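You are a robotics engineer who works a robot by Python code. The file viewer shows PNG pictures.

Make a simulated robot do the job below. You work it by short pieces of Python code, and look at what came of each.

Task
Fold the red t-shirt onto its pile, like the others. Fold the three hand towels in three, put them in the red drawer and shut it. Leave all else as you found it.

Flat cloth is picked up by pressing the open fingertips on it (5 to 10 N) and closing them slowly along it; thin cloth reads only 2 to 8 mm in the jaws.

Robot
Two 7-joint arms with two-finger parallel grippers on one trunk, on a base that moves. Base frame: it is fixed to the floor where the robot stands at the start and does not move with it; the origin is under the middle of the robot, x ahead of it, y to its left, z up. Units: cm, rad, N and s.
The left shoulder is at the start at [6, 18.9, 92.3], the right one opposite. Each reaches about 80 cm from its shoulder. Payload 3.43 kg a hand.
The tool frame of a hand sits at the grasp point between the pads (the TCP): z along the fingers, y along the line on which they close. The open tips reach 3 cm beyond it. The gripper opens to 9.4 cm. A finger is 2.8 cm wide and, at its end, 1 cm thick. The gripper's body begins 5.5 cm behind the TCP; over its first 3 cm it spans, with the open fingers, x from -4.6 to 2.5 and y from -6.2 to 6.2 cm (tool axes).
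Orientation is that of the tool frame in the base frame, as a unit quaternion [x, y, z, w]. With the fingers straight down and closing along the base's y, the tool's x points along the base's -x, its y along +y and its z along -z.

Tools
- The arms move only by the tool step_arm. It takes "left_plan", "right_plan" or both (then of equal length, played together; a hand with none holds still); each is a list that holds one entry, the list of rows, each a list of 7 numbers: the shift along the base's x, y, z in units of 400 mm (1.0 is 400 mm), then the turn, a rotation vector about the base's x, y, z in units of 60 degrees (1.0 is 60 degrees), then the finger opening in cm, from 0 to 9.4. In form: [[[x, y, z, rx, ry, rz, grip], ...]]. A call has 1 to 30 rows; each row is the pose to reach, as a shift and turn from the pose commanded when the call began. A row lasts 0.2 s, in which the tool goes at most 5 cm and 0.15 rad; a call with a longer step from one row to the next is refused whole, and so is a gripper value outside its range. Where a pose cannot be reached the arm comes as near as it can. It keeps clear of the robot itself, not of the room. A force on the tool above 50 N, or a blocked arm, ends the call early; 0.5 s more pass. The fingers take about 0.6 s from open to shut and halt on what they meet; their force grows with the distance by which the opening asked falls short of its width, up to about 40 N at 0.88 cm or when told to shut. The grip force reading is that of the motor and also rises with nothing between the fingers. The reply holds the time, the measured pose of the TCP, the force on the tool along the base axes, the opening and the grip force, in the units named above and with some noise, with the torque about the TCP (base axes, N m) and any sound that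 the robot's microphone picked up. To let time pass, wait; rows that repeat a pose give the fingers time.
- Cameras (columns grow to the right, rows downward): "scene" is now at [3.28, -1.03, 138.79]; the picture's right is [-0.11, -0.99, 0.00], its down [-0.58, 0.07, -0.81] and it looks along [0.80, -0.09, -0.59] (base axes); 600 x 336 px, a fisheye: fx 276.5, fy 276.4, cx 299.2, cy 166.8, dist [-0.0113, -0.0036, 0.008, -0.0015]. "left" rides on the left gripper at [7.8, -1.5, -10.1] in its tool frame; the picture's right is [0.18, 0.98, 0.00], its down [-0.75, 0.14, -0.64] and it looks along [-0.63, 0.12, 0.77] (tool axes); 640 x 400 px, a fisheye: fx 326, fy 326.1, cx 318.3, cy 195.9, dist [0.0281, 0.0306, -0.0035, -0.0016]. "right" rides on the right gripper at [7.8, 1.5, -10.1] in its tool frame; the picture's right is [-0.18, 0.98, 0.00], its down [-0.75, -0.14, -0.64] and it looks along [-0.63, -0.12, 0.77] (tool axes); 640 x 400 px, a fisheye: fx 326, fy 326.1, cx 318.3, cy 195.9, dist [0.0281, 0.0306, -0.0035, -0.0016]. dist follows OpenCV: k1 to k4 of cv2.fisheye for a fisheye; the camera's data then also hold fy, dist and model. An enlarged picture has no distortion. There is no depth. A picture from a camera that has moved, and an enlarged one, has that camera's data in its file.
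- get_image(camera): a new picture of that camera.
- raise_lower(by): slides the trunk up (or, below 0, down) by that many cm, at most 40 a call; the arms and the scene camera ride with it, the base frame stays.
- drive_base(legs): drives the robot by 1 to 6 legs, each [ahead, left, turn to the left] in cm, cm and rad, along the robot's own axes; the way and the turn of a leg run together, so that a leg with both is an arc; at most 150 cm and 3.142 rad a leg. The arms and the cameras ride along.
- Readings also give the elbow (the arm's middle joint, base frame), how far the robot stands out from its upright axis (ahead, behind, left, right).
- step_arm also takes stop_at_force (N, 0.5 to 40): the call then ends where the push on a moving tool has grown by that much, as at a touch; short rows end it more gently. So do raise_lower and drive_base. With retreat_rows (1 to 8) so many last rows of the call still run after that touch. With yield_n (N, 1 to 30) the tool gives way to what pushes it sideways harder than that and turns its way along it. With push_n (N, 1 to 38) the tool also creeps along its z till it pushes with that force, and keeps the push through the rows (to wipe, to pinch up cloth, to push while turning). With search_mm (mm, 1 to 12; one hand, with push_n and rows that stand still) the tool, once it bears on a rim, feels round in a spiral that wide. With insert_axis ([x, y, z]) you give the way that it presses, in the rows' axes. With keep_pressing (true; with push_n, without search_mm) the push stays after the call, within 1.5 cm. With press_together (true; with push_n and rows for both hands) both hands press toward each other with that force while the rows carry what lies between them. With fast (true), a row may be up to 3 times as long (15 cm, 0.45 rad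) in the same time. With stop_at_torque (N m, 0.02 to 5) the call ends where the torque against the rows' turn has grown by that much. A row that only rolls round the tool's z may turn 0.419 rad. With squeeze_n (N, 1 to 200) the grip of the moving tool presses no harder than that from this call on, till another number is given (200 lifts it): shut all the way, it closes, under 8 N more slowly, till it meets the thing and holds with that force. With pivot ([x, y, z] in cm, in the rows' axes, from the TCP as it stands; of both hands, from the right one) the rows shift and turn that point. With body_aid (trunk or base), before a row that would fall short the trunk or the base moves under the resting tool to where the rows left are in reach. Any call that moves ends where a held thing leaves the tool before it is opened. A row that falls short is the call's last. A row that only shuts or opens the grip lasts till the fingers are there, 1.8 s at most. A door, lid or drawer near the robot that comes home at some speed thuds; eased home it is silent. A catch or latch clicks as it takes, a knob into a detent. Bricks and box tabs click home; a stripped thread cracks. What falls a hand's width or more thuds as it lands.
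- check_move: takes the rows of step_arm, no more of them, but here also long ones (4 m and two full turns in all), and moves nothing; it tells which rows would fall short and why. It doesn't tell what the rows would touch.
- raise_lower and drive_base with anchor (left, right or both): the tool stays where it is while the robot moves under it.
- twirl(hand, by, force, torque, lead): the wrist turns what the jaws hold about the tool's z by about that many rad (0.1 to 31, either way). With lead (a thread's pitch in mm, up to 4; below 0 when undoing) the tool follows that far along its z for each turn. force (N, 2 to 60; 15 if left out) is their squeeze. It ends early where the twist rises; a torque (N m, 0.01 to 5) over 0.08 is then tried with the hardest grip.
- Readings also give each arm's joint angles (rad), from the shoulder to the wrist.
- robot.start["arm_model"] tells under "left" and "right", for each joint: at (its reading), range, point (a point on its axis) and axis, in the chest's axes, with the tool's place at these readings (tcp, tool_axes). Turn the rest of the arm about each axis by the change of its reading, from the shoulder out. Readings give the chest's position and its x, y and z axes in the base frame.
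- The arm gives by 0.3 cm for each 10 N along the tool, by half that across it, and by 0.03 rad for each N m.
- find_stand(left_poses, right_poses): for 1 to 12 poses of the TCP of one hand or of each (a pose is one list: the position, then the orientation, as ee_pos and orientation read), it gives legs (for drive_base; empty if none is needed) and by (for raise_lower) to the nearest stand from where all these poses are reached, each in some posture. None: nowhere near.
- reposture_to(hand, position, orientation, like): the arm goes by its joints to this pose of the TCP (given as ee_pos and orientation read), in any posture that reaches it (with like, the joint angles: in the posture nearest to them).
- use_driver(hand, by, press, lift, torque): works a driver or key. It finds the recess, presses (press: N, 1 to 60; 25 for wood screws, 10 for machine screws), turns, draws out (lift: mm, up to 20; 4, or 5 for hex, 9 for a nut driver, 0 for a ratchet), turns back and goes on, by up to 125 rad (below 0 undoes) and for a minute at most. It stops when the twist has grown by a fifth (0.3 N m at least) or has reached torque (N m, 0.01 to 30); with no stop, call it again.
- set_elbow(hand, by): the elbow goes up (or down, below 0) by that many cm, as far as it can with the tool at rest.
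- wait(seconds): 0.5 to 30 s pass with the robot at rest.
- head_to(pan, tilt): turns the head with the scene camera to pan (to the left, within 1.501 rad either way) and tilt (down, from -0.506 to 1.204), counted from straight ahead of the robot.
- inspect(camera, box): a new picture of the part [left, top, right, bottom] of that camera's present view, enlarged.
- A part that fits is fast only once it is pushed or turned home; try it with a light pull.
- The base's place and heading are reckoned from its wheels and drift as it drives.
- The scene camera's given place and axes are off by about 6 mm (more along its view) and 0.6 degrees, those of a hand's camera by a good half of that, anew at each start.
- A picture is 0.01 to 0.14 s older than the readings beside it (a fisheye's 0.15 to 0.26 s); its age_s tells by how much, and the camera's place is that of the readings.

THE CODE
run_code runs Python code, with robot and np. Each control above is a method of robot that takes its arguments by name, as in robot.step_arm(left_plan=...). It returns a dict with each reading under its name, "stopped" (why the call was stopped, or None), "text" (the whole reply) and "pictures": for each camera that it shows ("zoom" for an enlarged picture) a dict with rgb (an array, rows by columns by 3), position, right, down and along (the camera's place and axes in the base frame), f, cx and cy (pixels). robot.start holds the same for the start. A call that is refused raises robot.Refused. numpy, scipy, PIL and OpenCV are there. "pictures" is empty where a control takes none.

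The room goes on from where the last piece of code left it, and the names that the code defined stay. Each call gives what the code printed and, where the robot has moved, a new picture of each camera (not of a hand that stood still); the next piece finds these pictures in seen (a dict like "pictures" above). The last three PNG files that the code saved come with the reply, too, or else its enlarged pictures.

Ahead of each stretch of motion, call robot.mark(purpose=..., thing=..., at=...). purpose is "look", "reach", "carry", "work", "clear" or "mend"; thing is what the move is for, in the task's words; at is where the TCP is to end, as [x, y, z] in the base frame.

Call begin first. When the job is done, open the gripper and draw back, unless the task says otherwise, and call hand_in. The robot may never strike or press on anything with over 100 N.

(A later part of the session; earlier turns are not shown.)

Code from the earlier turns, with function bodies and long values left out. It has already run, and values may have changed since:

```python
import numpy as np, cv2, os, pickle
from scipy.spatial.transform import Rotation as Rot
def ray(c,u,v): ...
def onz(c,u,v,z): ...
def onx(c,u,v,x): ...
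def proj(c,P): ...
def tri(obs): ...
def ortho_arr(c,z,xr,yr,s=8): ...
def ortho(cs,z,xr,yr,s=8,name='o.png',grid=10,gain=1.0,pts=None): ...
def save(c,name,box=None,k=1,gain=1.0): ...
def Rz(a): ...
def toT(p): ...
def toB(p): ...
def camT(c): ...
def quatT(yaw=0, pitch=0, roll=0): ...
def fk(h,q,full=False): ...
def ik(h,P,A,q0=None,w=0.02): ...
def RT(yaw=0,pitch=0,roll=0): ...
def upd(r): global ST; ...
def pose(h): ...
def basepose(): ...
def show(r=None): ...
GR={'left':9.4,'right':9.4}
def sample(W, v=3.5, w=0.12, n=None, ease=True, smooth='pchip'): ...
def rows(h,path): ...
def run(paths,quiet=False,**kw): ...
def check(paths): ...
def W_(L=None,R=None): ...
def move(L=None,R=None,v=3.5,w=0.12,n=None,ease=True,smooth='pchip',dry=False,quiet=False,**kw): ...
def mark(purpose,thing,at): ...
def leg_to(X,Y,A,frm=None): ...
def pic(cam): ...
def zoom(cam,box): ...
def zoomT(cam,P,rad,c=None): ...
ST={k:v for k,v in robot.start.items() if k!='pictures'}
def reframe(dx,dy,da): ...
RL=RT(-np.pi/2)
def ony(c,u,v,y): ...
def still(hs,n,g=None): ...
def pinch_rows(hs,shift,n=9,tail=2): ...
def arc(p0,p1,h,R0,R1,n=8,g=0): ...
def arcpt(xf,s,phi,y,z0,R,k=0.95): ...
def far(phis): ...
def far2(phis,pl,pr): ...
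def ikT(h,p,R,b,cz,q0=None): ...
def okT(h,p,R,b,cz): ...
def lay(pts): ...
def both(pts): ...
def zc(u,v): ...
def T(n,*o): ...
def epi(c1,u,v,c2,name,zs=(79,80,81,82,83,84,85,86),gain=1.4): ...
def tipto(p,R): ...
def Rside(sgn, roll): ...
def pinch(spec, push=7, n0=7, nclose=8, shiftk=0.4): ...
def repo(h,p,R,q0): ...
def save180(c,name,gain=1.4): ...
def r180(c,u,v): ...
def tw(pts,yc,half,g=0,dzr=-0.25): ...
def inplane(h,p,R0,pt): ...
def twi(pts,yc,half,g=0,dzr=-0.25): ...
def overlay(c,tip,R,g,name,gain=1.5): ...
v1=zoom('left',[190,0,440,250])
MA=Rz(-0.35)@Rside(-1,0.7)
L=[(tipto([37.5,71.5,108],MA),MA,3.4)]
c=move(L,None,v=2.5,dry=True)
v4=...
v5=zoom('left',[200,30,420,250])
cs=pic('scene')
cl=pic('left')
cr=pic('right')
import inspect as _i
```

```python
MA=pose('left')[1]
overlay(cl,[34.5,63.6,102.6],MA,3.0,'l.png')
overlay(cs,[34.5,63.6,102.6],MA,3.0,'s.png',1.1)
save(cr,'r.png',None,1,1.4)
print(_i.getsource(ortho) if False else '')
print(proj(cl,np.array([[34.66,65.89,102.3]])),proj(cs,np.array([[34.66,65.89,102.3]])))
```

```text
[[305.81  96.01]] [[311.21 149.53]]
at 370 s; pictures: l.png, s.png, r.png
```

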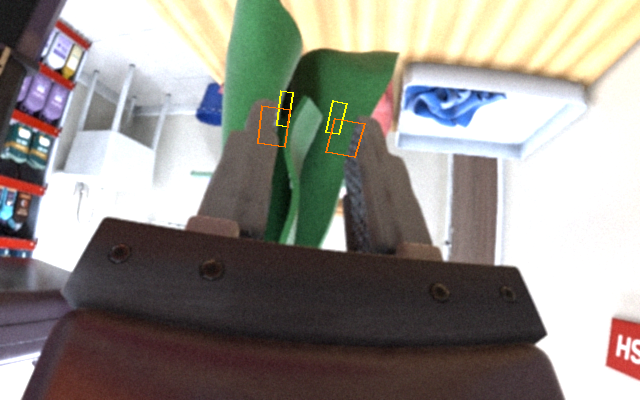

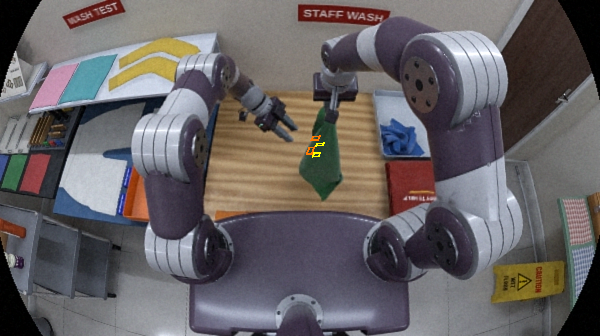

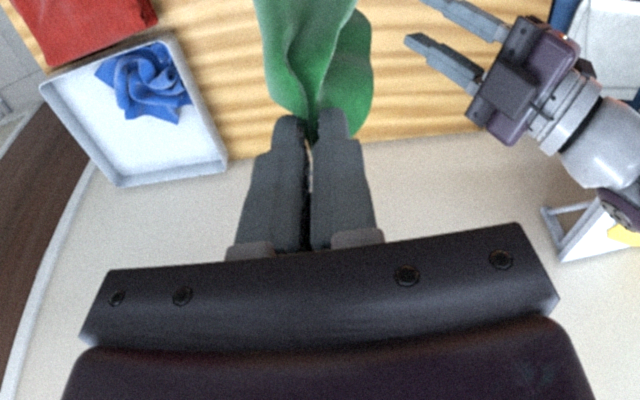

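```python
tp=np.array([34.5,63.7,102.4])
mark('reach','green hand towel',tipto(tp,MA))
r=move(L=[(tipto(tp,MA)-4*MA[:,2],MA,3.0),(tipto(tp,MA),MA,3.0)],v=2.0)
cl=pic('left');cs=pic('scene')
save(cl,'l.png',(170,0,470,260),3,1.5)
z=zoom('scene',[260,100,380,210]);save(z,'s.png',None,1,1.3)
z2=zoom('right',[220,0,460,160]);save(z2,'r.png',None,1,1.3)
```

```text
left p [ 35.26  65.49 104.71] z-ax [-0.22 -0.6  -0.77] y-ax [ 0.94 -0.35  0.  ] F [-0.2  1.  -0.1] gap 2.98 gf 0.0
right p [ 34.04  61.68 128.46] z-ax [ 0.2  -0.   -0.98] y-ax [ 0.  1. -0.] F [ 0.1  0.  -0.9] gap 0.76 gf 8.4
t 371.8 base [-8.   69.76 -0.01] chest z 140.6
  > left joints allow a turn about the tool's z of: [0.524, -5.585]
at 373 s; pictures: scene, left, l.png, s.png, r.png
```

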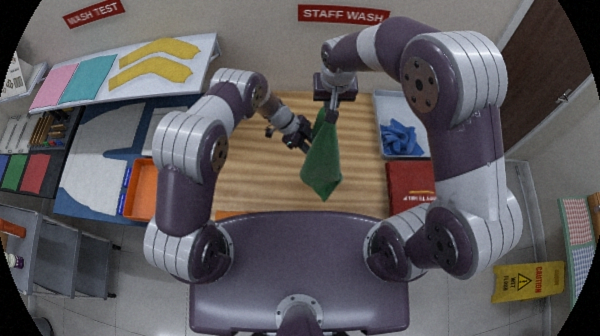

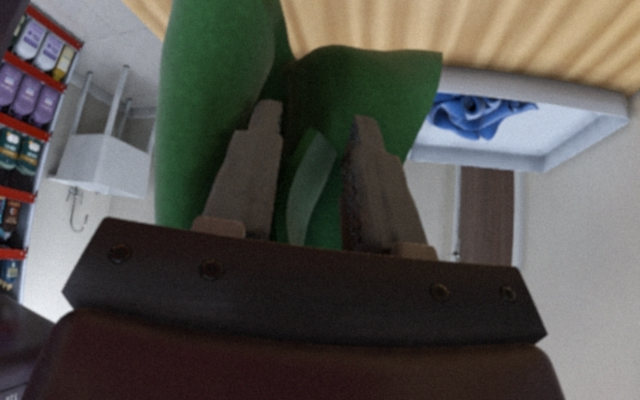

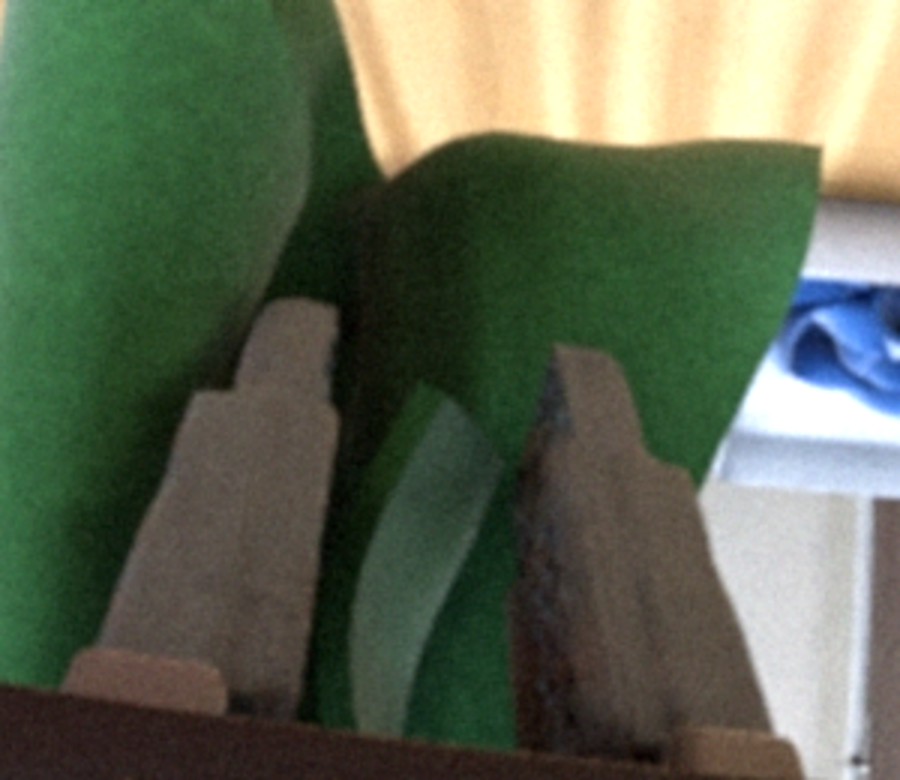

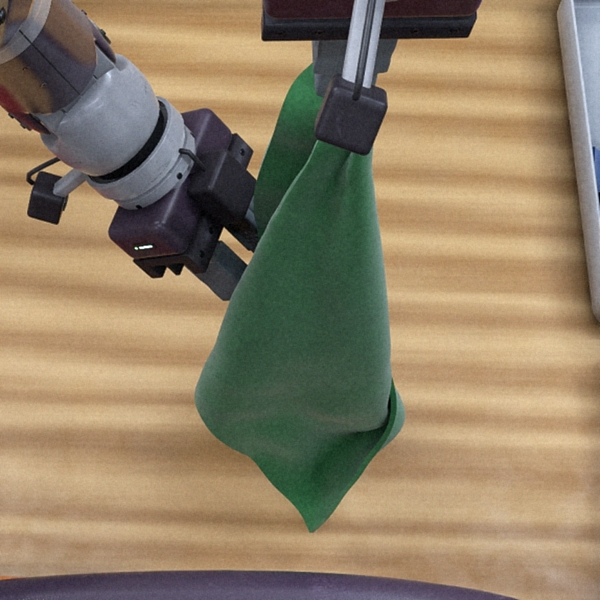

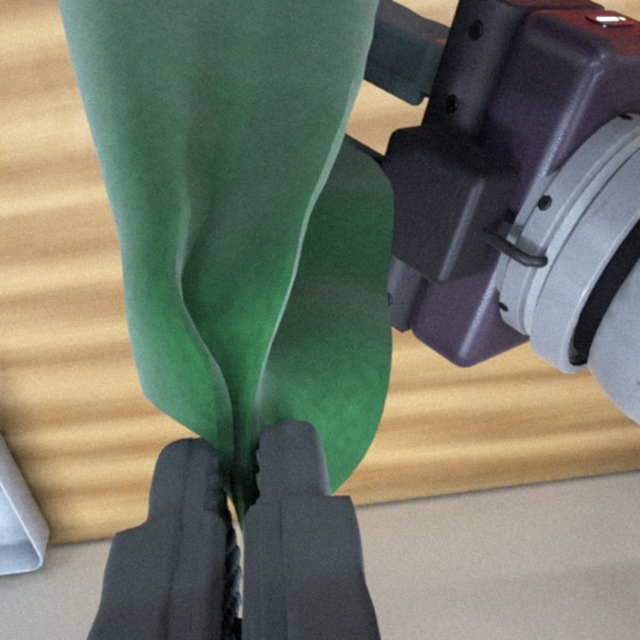

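```python
c0=dict(cl); c0['position']=np.array(cl['position'])+np.array([38.12-35.26,73.29-65.49,110.28-104.71])
p,R=pose('left')
for n,a,b in (('K',(321,112),(338,155)),('K2',(308,97),(316,131))):
    P=T(n,(c0,*a),(cl,*b)); print(' tool',R.T@(P-p))
```

```text
K [ 36.11  66.76 103.95] [0.05, 0.05]
 tool [ 1.63  0.35 -0.37]
K2 [ 35.63  68.41 103.73] [0.06, 0.06]
 tool [ 2.82 -0.68 -1.08]
at 373 s; pictures: none, as the robot has not moved
```

```python
p,R=pose('left')
r=run({'left':[(p,R,2.0),(p,R,1.0),(p,R,0),(p,R,0),(p,R,0)]});GR['left']=0
cl=pic('left');save(cl,'l.png',(170,0,470,260),3,1.6)
z2=zoom('right',[220,0,460,160]);save(z2,'r.png',None,1,1.3)
print(ST.keys() if hasattr(ST,'keys') else ST)
```

```text
left p [ 35.22  65.47 104.69] z-ax [-0.23 -0.6  -0.77] y-ax [ 0.94 -0.35 -0.  ] F [-0.4  1.  -0.1] gap 0.71 gf 29.5
right p [ 34.04  61.68 128.46] z-ax [ 0.2  -0.   -0.98] y-ax [ 0.  1. -0.] F [ 0.3  0.1 -0.9] gap 0.76 gf 7.9
t 374.9 base [-8.   69.76 -0.01] chest z 140.6
  > left joints allow a turn about the tool's z of: [0.524, -5.585]
dict_keys(['stopped', 'text', 't', 'left_ee_pos', 'left_orientation', 'left_wrist_force', 'left_torque', 'left_finger_gap', 'left_grip_force', 'left_joint angles', 'left_elbow', 'right_ee_pos', 'right_orientation', 'right_wrist_force', 'right_torque', 'right_finger_gap', 'right_grip_force', 'right_joint angles', 'right_elbow', 'trunk travel left (down, up)', 'robot x, y, heading', 'stands out', 'chest position', 'chest axes', 'head pan, tilt', 'arm_model', "left joints allow a turn about the tool's z of", "right joints allow a turn about the tool's z of", 'left_mean force', 'left_still pressing with', 'right_mean force', 'right_still pressing with', 'right hand out of reach, approached as far as the arm can'])
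at 375 s; pictures: scene, left, l.png, r.png
```

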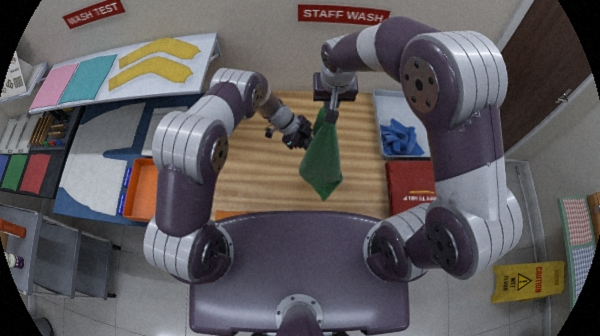

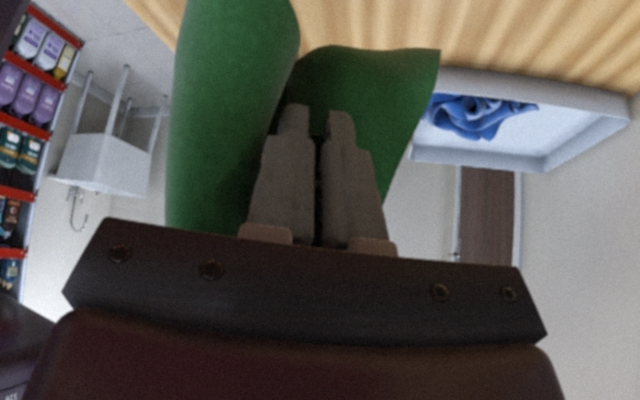

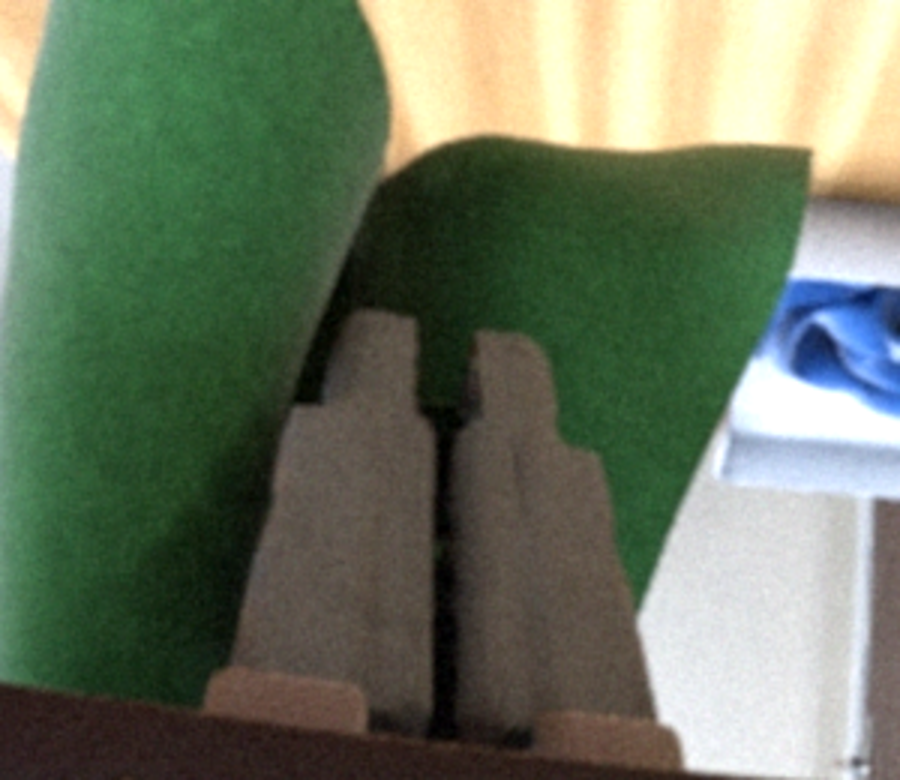

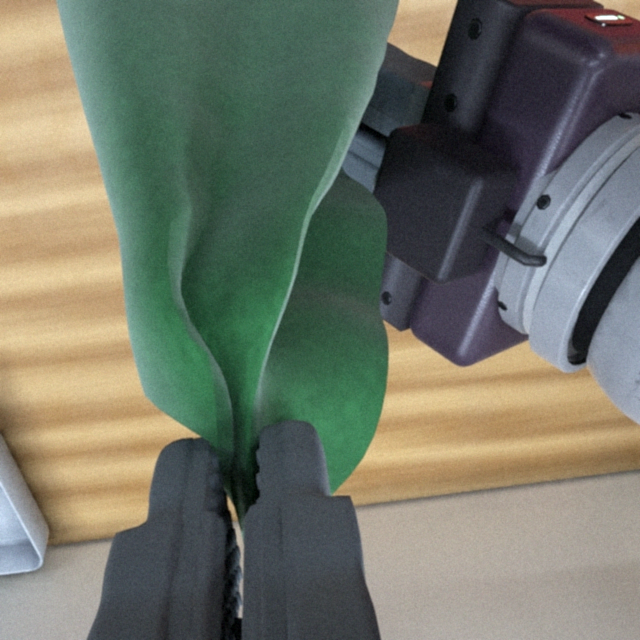

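```python
pl,Ml=pose('left');pr,Mr=pose('right')
tl0=pl+3*Ml[:,2];tr0=pr+3*Mr[:,2]
trE=np.array([38,59.0,122.5])
RG=lambda pt,yaw=-0.7: Rot.from_rotvec([0,-pt,0]).as_matrix()@RT(yaw)
L=[];R=[]
from scipy.spatial.transform import Slerp
sl=Slerp([0,1],Rot.from_matrix([Ml,RT(-np.pi/2,0.15)]));sr=Slerp([0,1],Rot.from_matrix([Mr,RG(0.15)]))
print(RT(-np.pi/2,0.15)[:,2],RG(0.15)[:,2])
for s in (0.2,0.4,0.6,0.8,1.0):
    a=0.09+(np.pi/2-0.09)*s; rad=23.0-1.8*s
    tr=tr0+(trE-tr0)*np.array([s,s,s**2])
    tl=tr+np.array([0,rad*np.sin(a),-rad*np.cos(a)])
    A=sl(s).as_matrix();B=sr(s).as_matrix()
    L.append((tipto(tl,A),A,0));R.append((tipto(tr,B),B,0))
c=move(L,R,v=2.5,dry=True);print(c['text'][:400])
```

```text
[ 0.15  0.   -0.99] [ 0.15  0.   -0.99]
14 rows: every row is in reach
every row is in reach
at 375 s; pictures: scene
```

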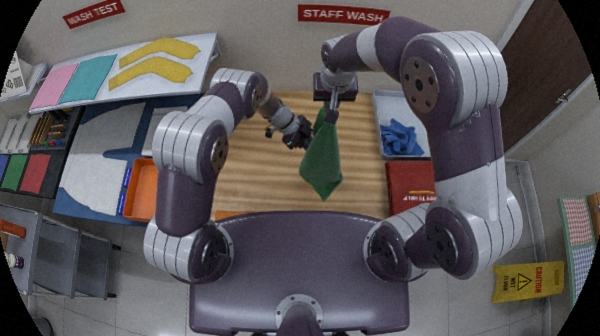

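```python
mark('work','green hand towel',L[-1][0])
r=move(L,R,v=2.5)
z=zoom('scene',[210,60,400,230]);save(z,'s.png',None,1,1.3)
```

```text
left p [ 37.58  80.23 125.46] z-ax [ 0.15 -0.01 -0.99] y-ax [0.99 0.   0.15] F [0.2 0.6 0.1] gap 0.69 gf 29.1
right p [ 37.56  58.99 125.49] z-ax [ 0.15  0.   -0.99] y-ax [0.64 0.76 0.1 ] F [ 0.3  0.1 -0.3] gap 0.71 gf 6.0
t 378.2 base [-8.   69.76 -0.01] chest z 140.6
  > left joints allow a turn about the tool's z of: [1.745, -4.189]
  > right joints allow a turn about the tool's z of: [1.92, -3.84]
at 379 s; pictures: scene, right, left, s.png
```

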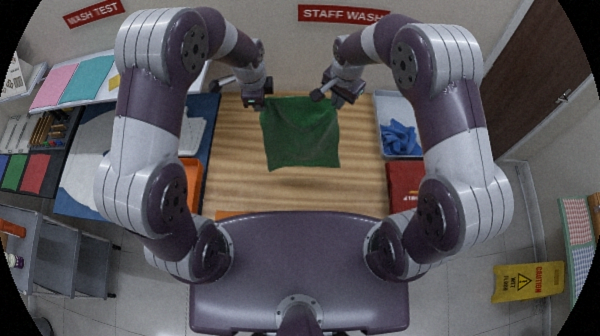

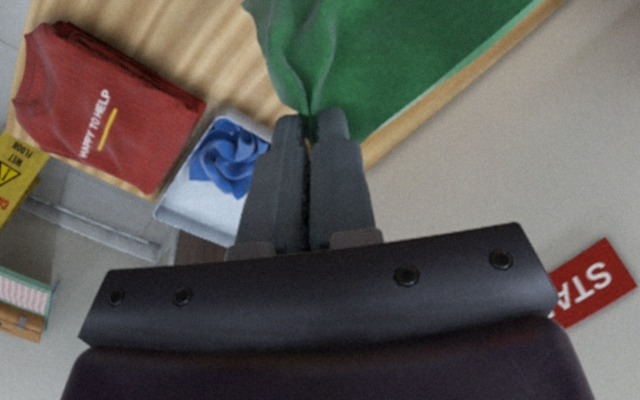

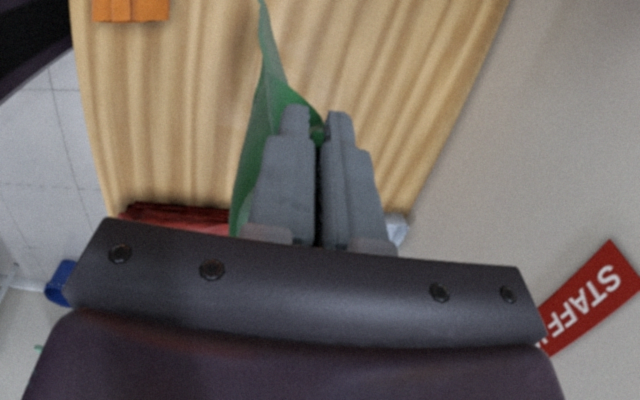

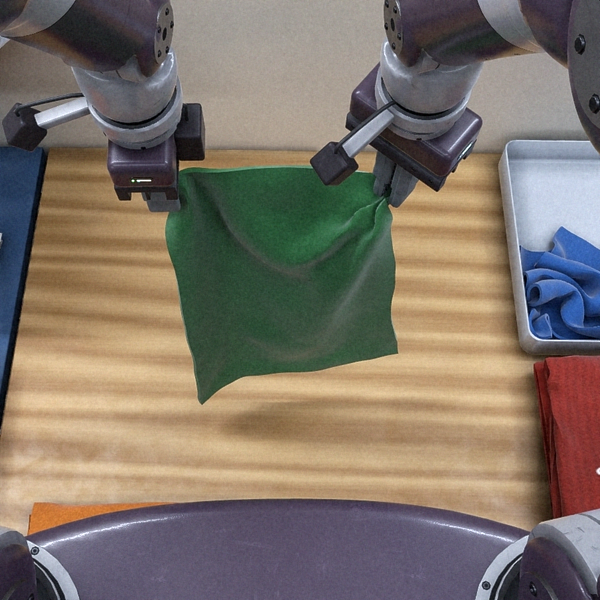

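```python
z=zoom('scene',[210,60,400,230]);cl=pic('left');cr=pic('right')
for X in (33,35,37,39):
    print(X,onx(z,203,404,X),onx(z,398,353,X))
save(cl,'l.png',(200,0,420,250),3,1.4);save(cr,'r.png',(200,0,600,200),2,1.4);save(z,'s.png',None,1,1.4)
```

```text
33 [33.   80.47 81.73] [33.   55.75 97.7 ]
35 [35.   80.98 76.72] [35.   55.03 93.48]
37 [37.   81.49 71.71] [37.   54.32 89.26]
39 [39.   82.   66.71] [39.   53.61 85.04]
at 382 s; pictures: l.png, r.png, s.png
```

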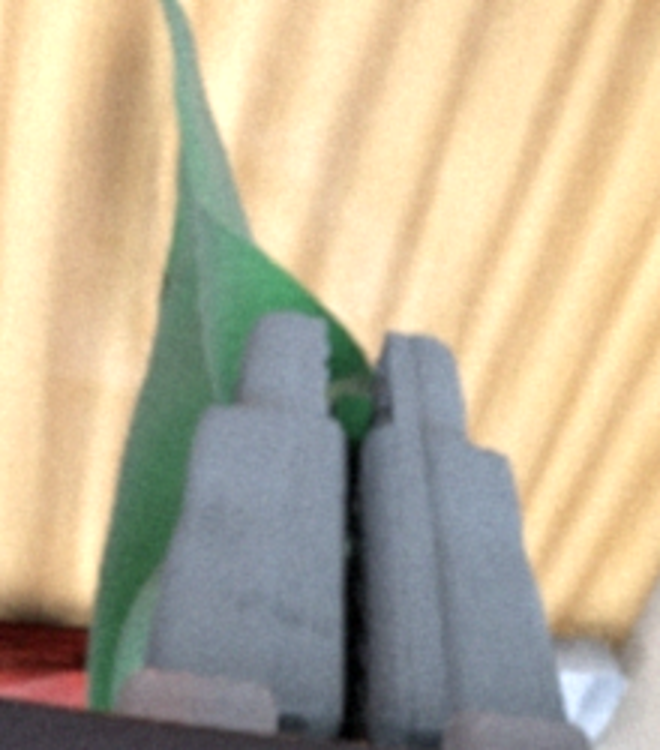

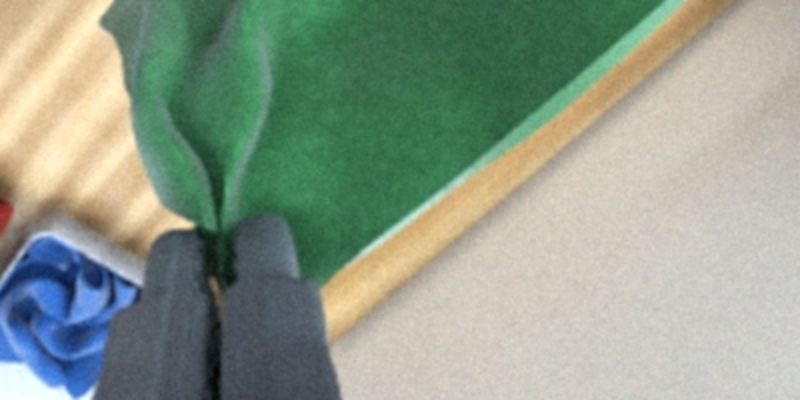

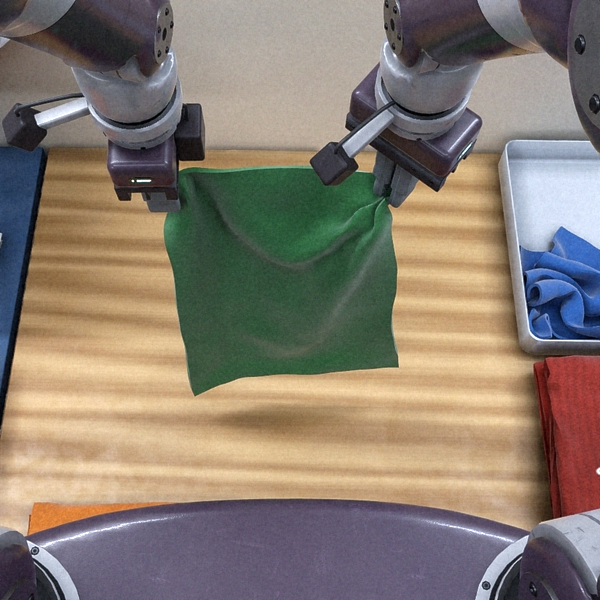

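```python
BR=T('BR',(z,398,366),(cr,200+101/2,21/2))
BL=T('BL',(z,195,395),(cl,200+165/3,-3))
print(np.linalg.norm(BR-BL))
print(onz(z,195,395,BR[2]))
```

```text
BR [34.6  54.85 90.3 ] [0.23, 0.23]
BL [34.   81.49 82.62] [0.03, 0.03]
27.736873191792668
[30.81 80.65 90.3 ]
at 382 s; pictures: none, as the robot has not moved
```

```python
mark('carry','green hand towel',[46,57,125])
r=robot.drive_base(legs=[leg_to(0,57,0)]);upd(r);show(r)
def twg(pts,yc,half,g=0,dzr=-0.25,yawr=-0.7,inpl=False):
    # pts: (x,z,pitch,dxr,dzr[,grip])
    L=[];R=[]
    for q in pts:
        x,z,pt,dx,dz=q[:5];gg=q[5] if len(q)>5 else g
        pl=[x,yc+half,z];pr=[x+dx,yc-half,z+dz+dzr]
        if inpl: A=inplane('left',pl,RL,pt);B=inplane('right',pr,RT(yawr),pt)
        else: A=RT(-np.pi/2,pt);B=RT(yawr,pt)
        L.append((tipto(pl,A),A,gg));R.append((tipto(pr,B),B,gg))
    return L,R
print(RT(-0.7,0.15)[:,2])
z=zoom('scene',[210,60,400,230]);save(z,'s.png',None,1,1.3)
```

```text
left p [ 45.59  67.68 125.47] z-ax [ 0.15 -0.   -0.99] y-ax [0.99 0.01 0.15] F [0.3 0.7 0.2] gap 0.69 gf 29.0
right p [ 45.69  46.47 125.46] z-ax [ 0.15  0.   -0.99] y-ax [0.63 0.77 0.1 ] F [ 0.   0.2 -1.2] gap 0.71 gf 6.0
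t 383.6 base [ 0.27 57.12 -0.  ] chest z 140.61
[ 0.15  0.   -0.99]
at 384 s; pictures: scene, right, left, s.png
```

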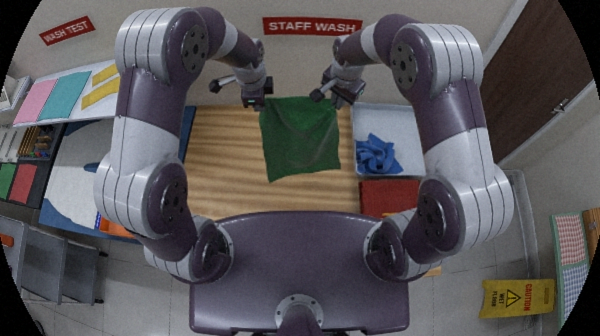

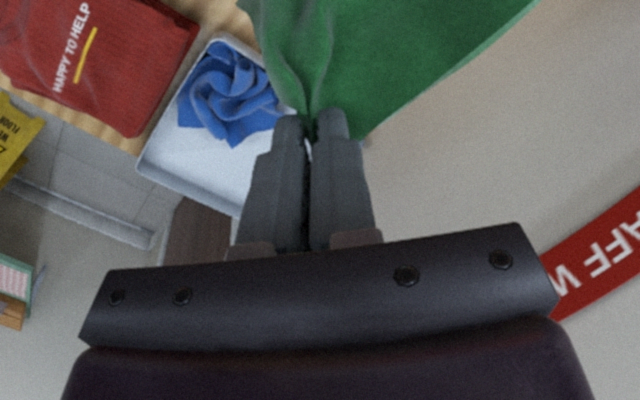

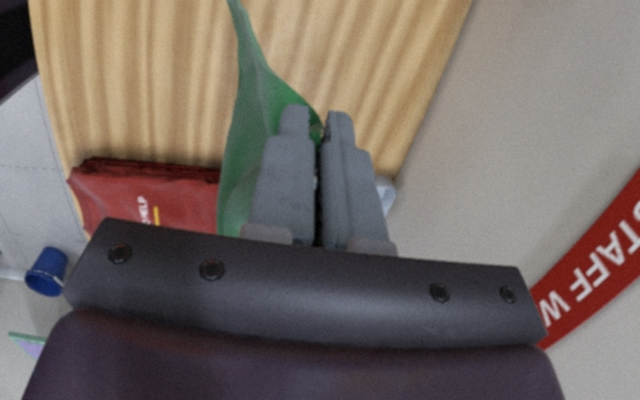

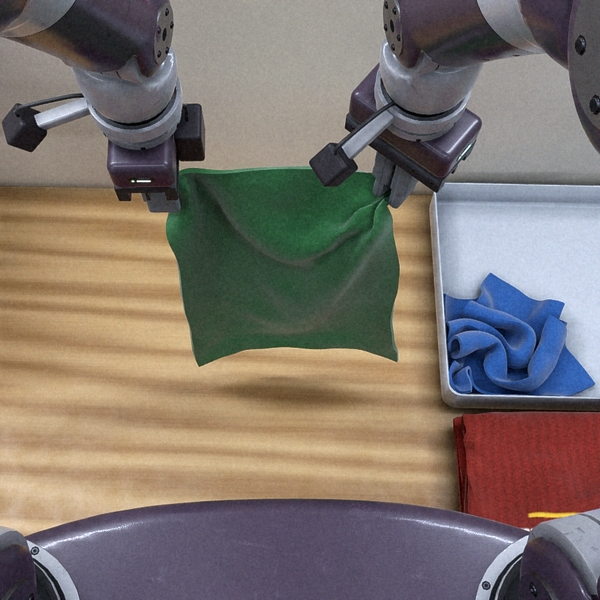

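```python
YC=57.3;HF=11.2
lay=[(55,120.5,.28,0,-.5),(54.5,117.5,.27,0,-.7),(51,115.5,.22,0,-.7),(41.5,106,.1,.3,-.7),(32,96,0,.5,-.5),(26.5,89.5,0,.5,-.3)]
L,R=twg(lay,YC,HF)
c=move(L,R,v=3.0,dry=True);print(c['text'][:600])
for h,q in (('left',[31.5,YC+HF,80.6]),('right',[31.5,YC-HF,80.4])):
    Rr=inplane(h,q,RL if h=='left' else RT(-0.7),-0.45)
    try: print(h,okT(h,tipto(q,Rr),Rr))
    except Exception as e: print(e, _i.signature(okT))
```

```text
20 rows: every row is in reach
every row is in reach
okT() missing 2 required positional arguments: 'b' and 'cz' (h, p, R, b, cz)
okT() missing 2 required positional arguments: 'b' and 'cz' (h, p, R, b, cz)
at 388 s; pictures: scene
```

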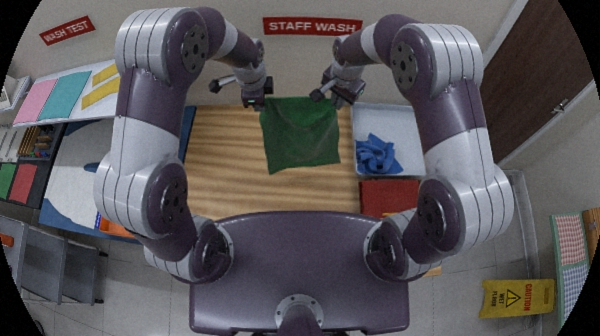

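```python
foldA=[(27.8,86,-.14,0,0),(30.1,82.6,-.32,-.3,0),(31.5,80.6,-.45,-.5,0)]
L2,R2=twg(foldA,YC,HF,inpl=True)
c=move(L+L2,R+R2,v=3.5,dry=True);print(c['text'][:900])
```

```text
21 rows: every row is in reach
every row is in reach
at 388 s; pictures: scene
```

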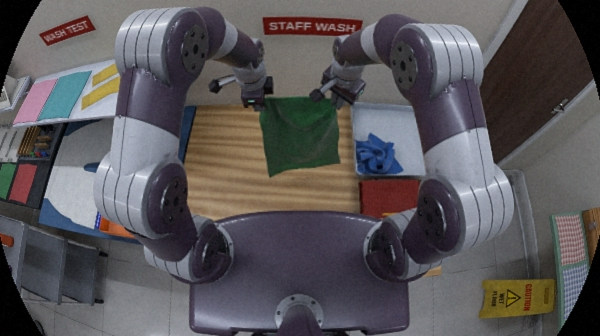

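```python
L,R=twg([(50,122,.22,0,-.2),(55,119,.28,0,-.6)],YC,HF)
mark('carry','green hand towel',L[-1][0])
r=move(L,R,v=1.6)
import time
time.sleep(1.0)
z=zoom('scene',[220,60,390,220]);save(z,'s.png',None,1,1.3)
```

```text
left p [ 54.11  68.61 121.84] z-ax [ 0.28 -0.   -0.96] y-ax [0.96 0.   0.28] F [0.2 0.6 0.5] gap 0.69 gf 28.9
right p [ 54.02  46.3  121.05] z-ax [ 0.28  0.   -0.96] y-ax [0.62 0.77 0.18] F [ 0.3  0.7 -0.5] gap 0.67 gf 4.9
t 390.8 base [ 0.25 57.13 -0.  ] chest z 140.59
  > left joints allow a turn about the tool's z of: [1.745, -4.189]
  > right joints allow a turn about the tool's z of: [1.92, -4.014]
at 393 s; pictures: scene, right, left, s.png
```

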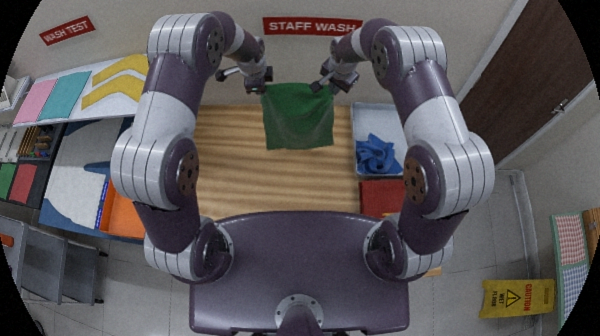

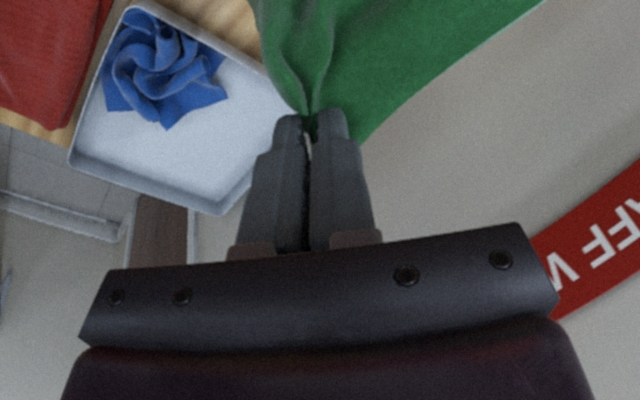

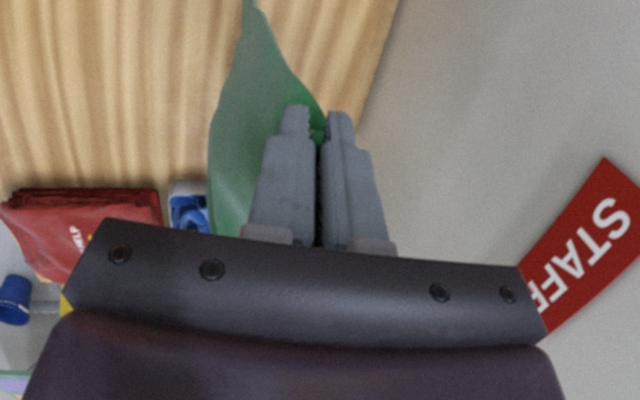

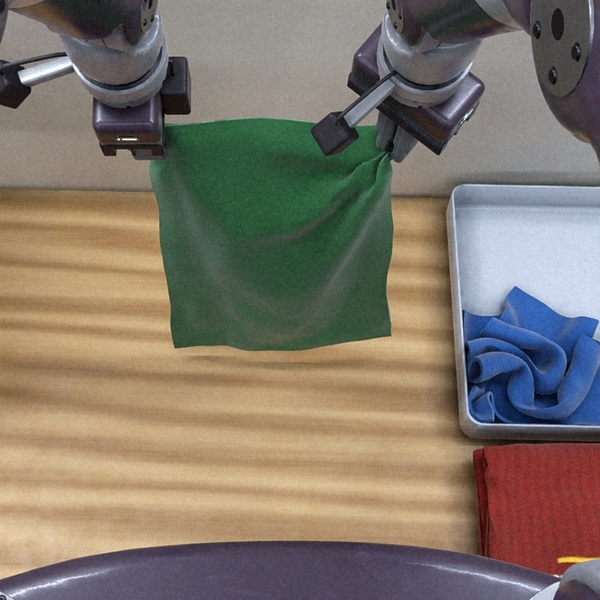

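```python
L,R=twg([(51.5,116.3,.22,0,-.6),(41.5,106,.1,.3,-.6),(32,96,0,.5,-.4),(26.5,89.5,0,.5,-.2)],YC,HF)
mark('work','green hand towel',L[-1][0])
r=move(L,R,v=2.6)
cs=pic('scene');z=zoom('scene',[220,110,390,230]);save(z,'s.png',None,1,1.3)
ortho([z],78.8,(20,62),(35,80),s=14,name='o.png',grid=5,gain=1.3)
```

```text
left p [26.51 68.48 92.5 ] z-ax [-0. -0. -1.] y-ax [ 1. -0. -0.] F [ 0.3 -1.1 -0.2] gap 0.69 gf 28.9
right p [27.17 46.06 92.06] z-ax [-0. -0. -1.] y-ax [ 0.65  0.76 -0.  ] F [ 0.3  1.1 -0.2] gap 0.67 gf 4.8
t 397.2 base [ 0.26 57.12 -0.  ] chest z 140.62
  > left joints allow a turn about the tool's z of: [2.269, -4.712]
  > right joints allow a turn about the tool's z of: [0.0, 0.0]
at 397 s; pictures: scene, right, left, s.png, o.png
```

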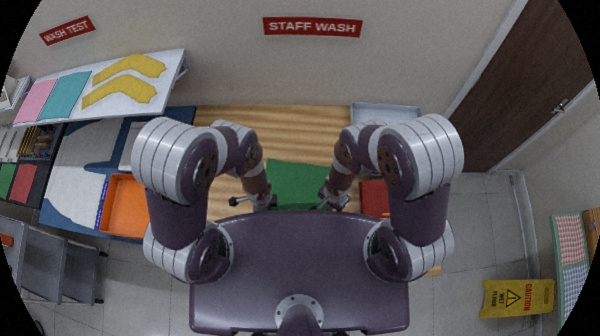

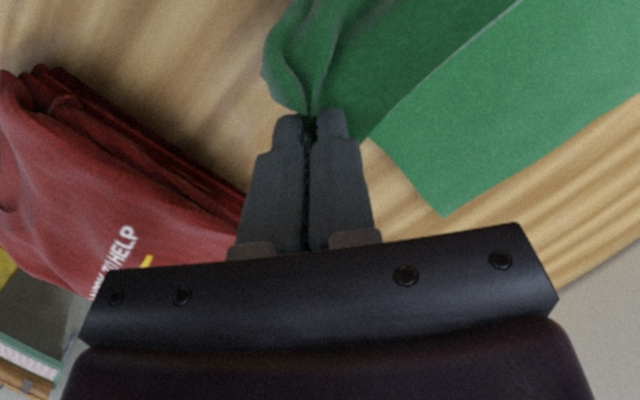

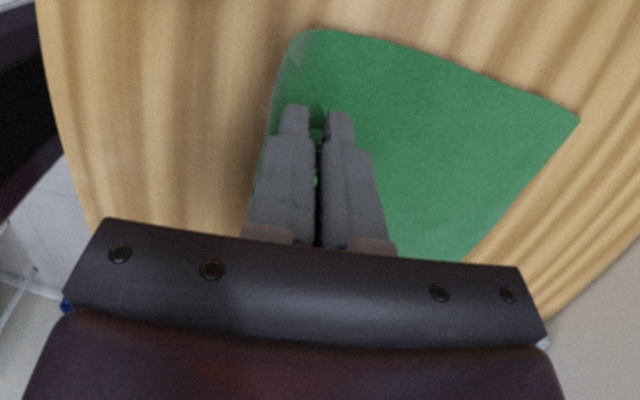

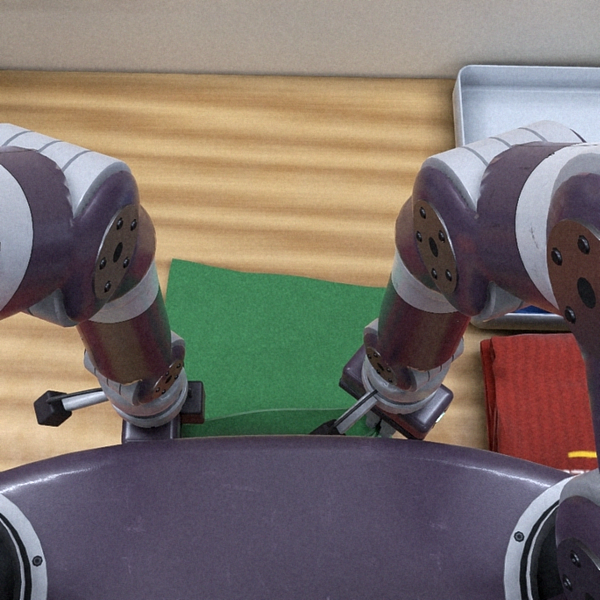

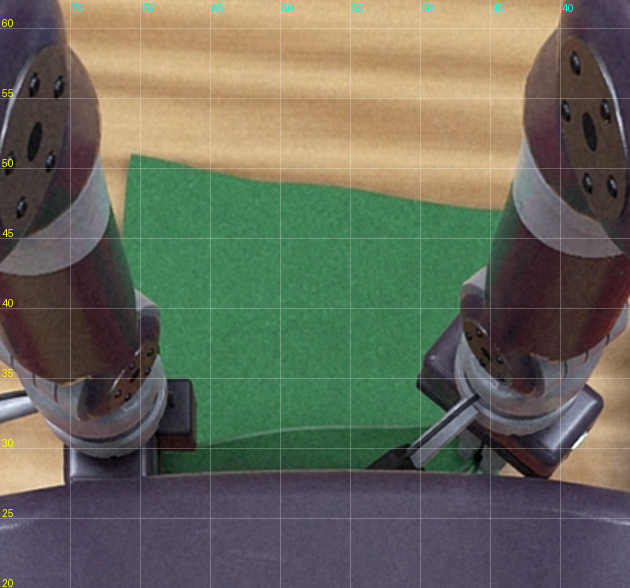

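```python
cl=pic('left');cr=pic('right')
for n,c,u,v in (('FL',cl,580,120),('L mid',cl,450,60),('L near',cl,340,30),('FR',cr,445,216),('R mid',cr,372,140),('far edge r',cr,639,92),('far edge l',cl,465,260)):
    print(n,onz(c,u,v,78.8))
ortho([cl],78.8,(15,58),(35,80),s=14,name='o.png',grid=5,gain=1.3)
ortho([cr],78.8,(15,58),(35,80),s=14,name='o2.png',grid=5,gain=1.3)
print(ST['right_joint angles'],ST['left_joint angles'])
```

```text
FL [51.51 70.65 78.8 ]
L mid [35.98 71.81 78.8 ]
L near [27.28 72.01 78.8 ]
FR [46.13 43.17 78.8 ]
R mid [33.97 44.46 78.8 ]
far edge r [50.06 66.87 78.8 ]
far edge l [48.44 49.74 78.8 ]
[-0.349, 0.66, 1.681, 0.794, -0.316, 0.01, 1.363] [-0.363, 0.63, 1.686, 0.841, -0.29, -0.016, -0.918]
at 397 s; pictures: o.png, o2.png
```

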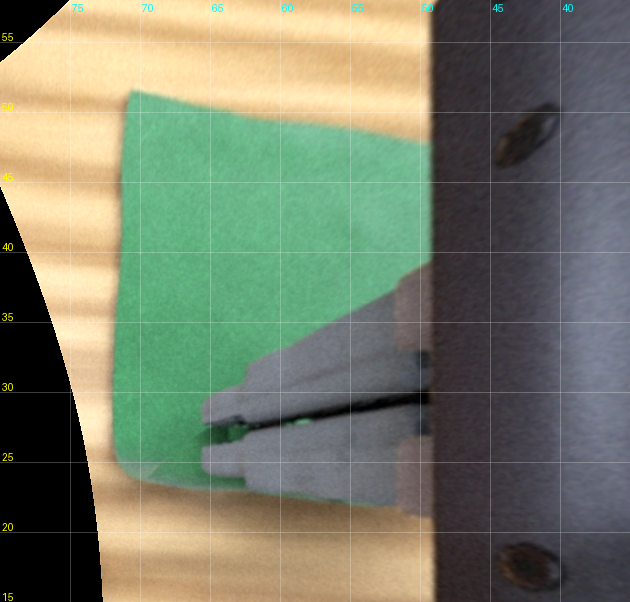

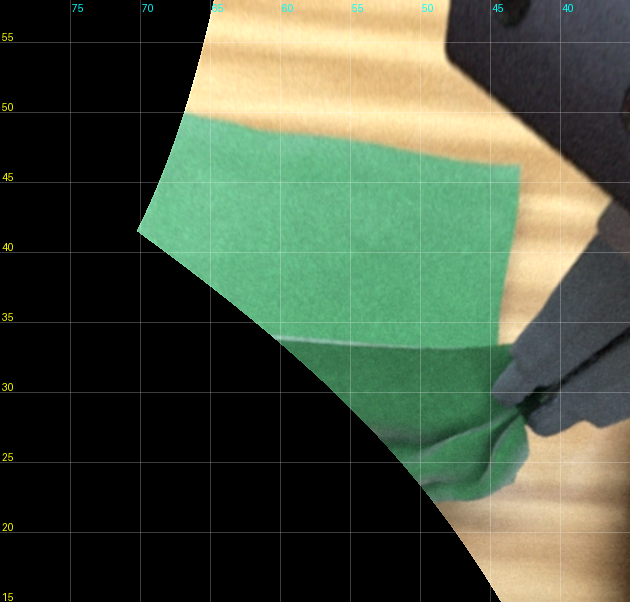

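```python
pl=[26.5,68.6,88.8];pr=[31.3,47.0,87.3]
A=RT(-np.pi/2,0);B=RT(-0.7,0)
mark('work','green hand towel',[14,68.6,91.8])
c=move([(tipto(pl,A),A,0)],[(tipto(pr,B),B,0)],v=2.0,dry=True);print(c['text'][:200])
r=move([(tipto(pl,A),A,0)],[(tipto(pr,B),B,0)],v=2.0)
r=robot.drive_base(legs=[leg_to(-12.3,57.1,0)]);upd(r);show(r)
cl=pic('left');cr=pic('right');z=zoom('scene',[220,100,390,230]);save(z,'s.png',None,1,1.3)
ortho([z],78.8,(12,56),(35,80),s=14,name='o.png',grid=5,gain=1.3)
```

```text
5 rows: every row is in reach
every row is in reach
left p [26.5  68.65 91.8 ] z-ax [ 0.  0. -1.] y-ax [ 1. -0.  0.] F [ 0.3 -2.2 -0.3] gap 0.69 gf 29.3
right p [31.28 47.02 90.31] z-ax [-0.   -0.01 -1.  ] y-ax [ 0.64  0.76 -0.01] F [0.3 2.5 0.3] gap 0.69 gf 4.8
t 398.6 base [ 0.26 57.12 -0.  ] chest z 140.24
  > left joints allow a turn about the tool's z of: [1.92, -4.887]
  > right joints allow a turn about the tool's z of: [4.712, -6.283]
left p [13.77 68.69 91.86] z-ax [ 0.  0. -1.] y-ax [ 1. -0.  0.] F [ 0.2 -1.7 -0.3] gap 0.69 gf 28.9
right p [18.53 47.08 90.36] z-ax [ 0.01 -0.   -1.  ] y-ax [0.64 0.77 0.  ] F [0.  1.9 0.1] gap 0.67 gf 4.8
t 400.5 base [-12.69  57.57   0.  ] chest z 140.23
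at 401 s; pictures: scene, right, left, s.png, o.png
```

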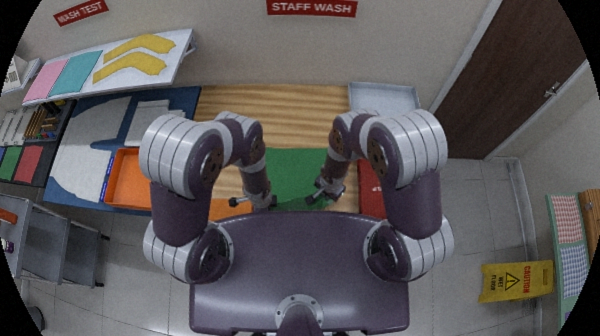

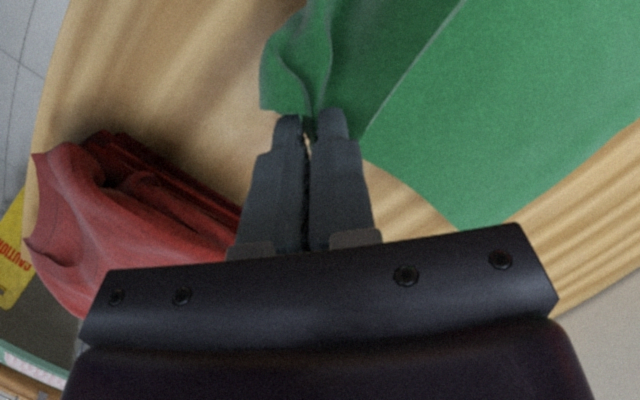

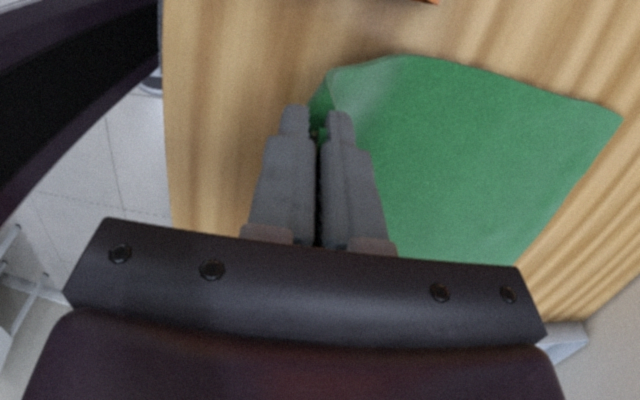

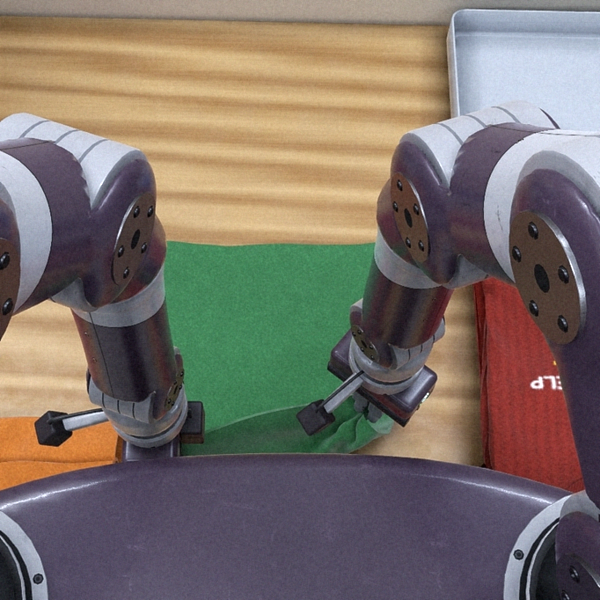

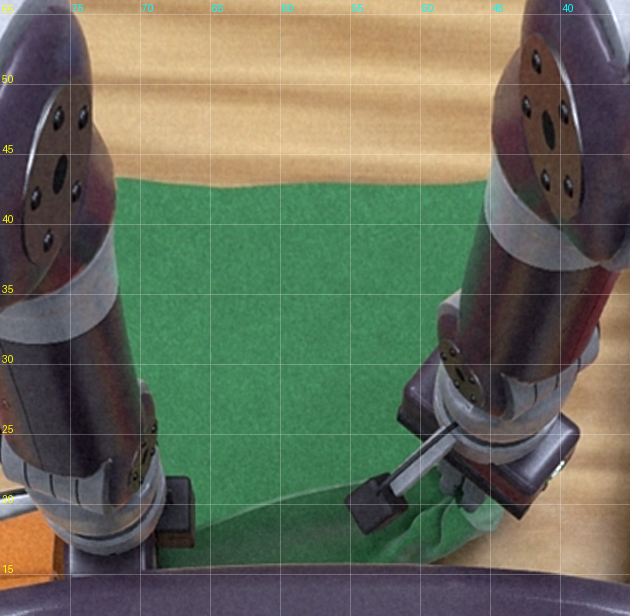

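```python
for n,c,u,v in (('FL',cl,622,118),('L mid',cl,500,77),('L near',cl,410,55),('R far',cr,456,226),('R mid',cr,368,161),('far edge r',cr,639,120),('far edge r2',cr,505,222),('far edge l',cl,515,262)):
    print(n,onz(c,u,v,78.8))
zr=zoom('right',[220,0,420,170]);save(zr,'r.png',None,1,1.6)
zs=zoom('scene',[295,170,345,215]);save(zs,'s.png',None,1,1.5)
zl=zoom('left',[260,20,440,160]);save(zl,'l.png',None,1,1.4)
```

```text
FL [43.83 73.01 78.8 ]
L mid [27.85 72.16 78.8 ]
L near [20.08 71.76 78.8 ]
R far [38.18 44.85 78.8 ]
R mid [25.86 44.51 78.8 ]
far edge r [42.85 66.09 78.8 ]
far edge r2 [42.28 48.72 78.8 ]
far edge l [43.25 51.2  78.8 ]
at 401 s; pictures: r.png, s.png, l.png
```

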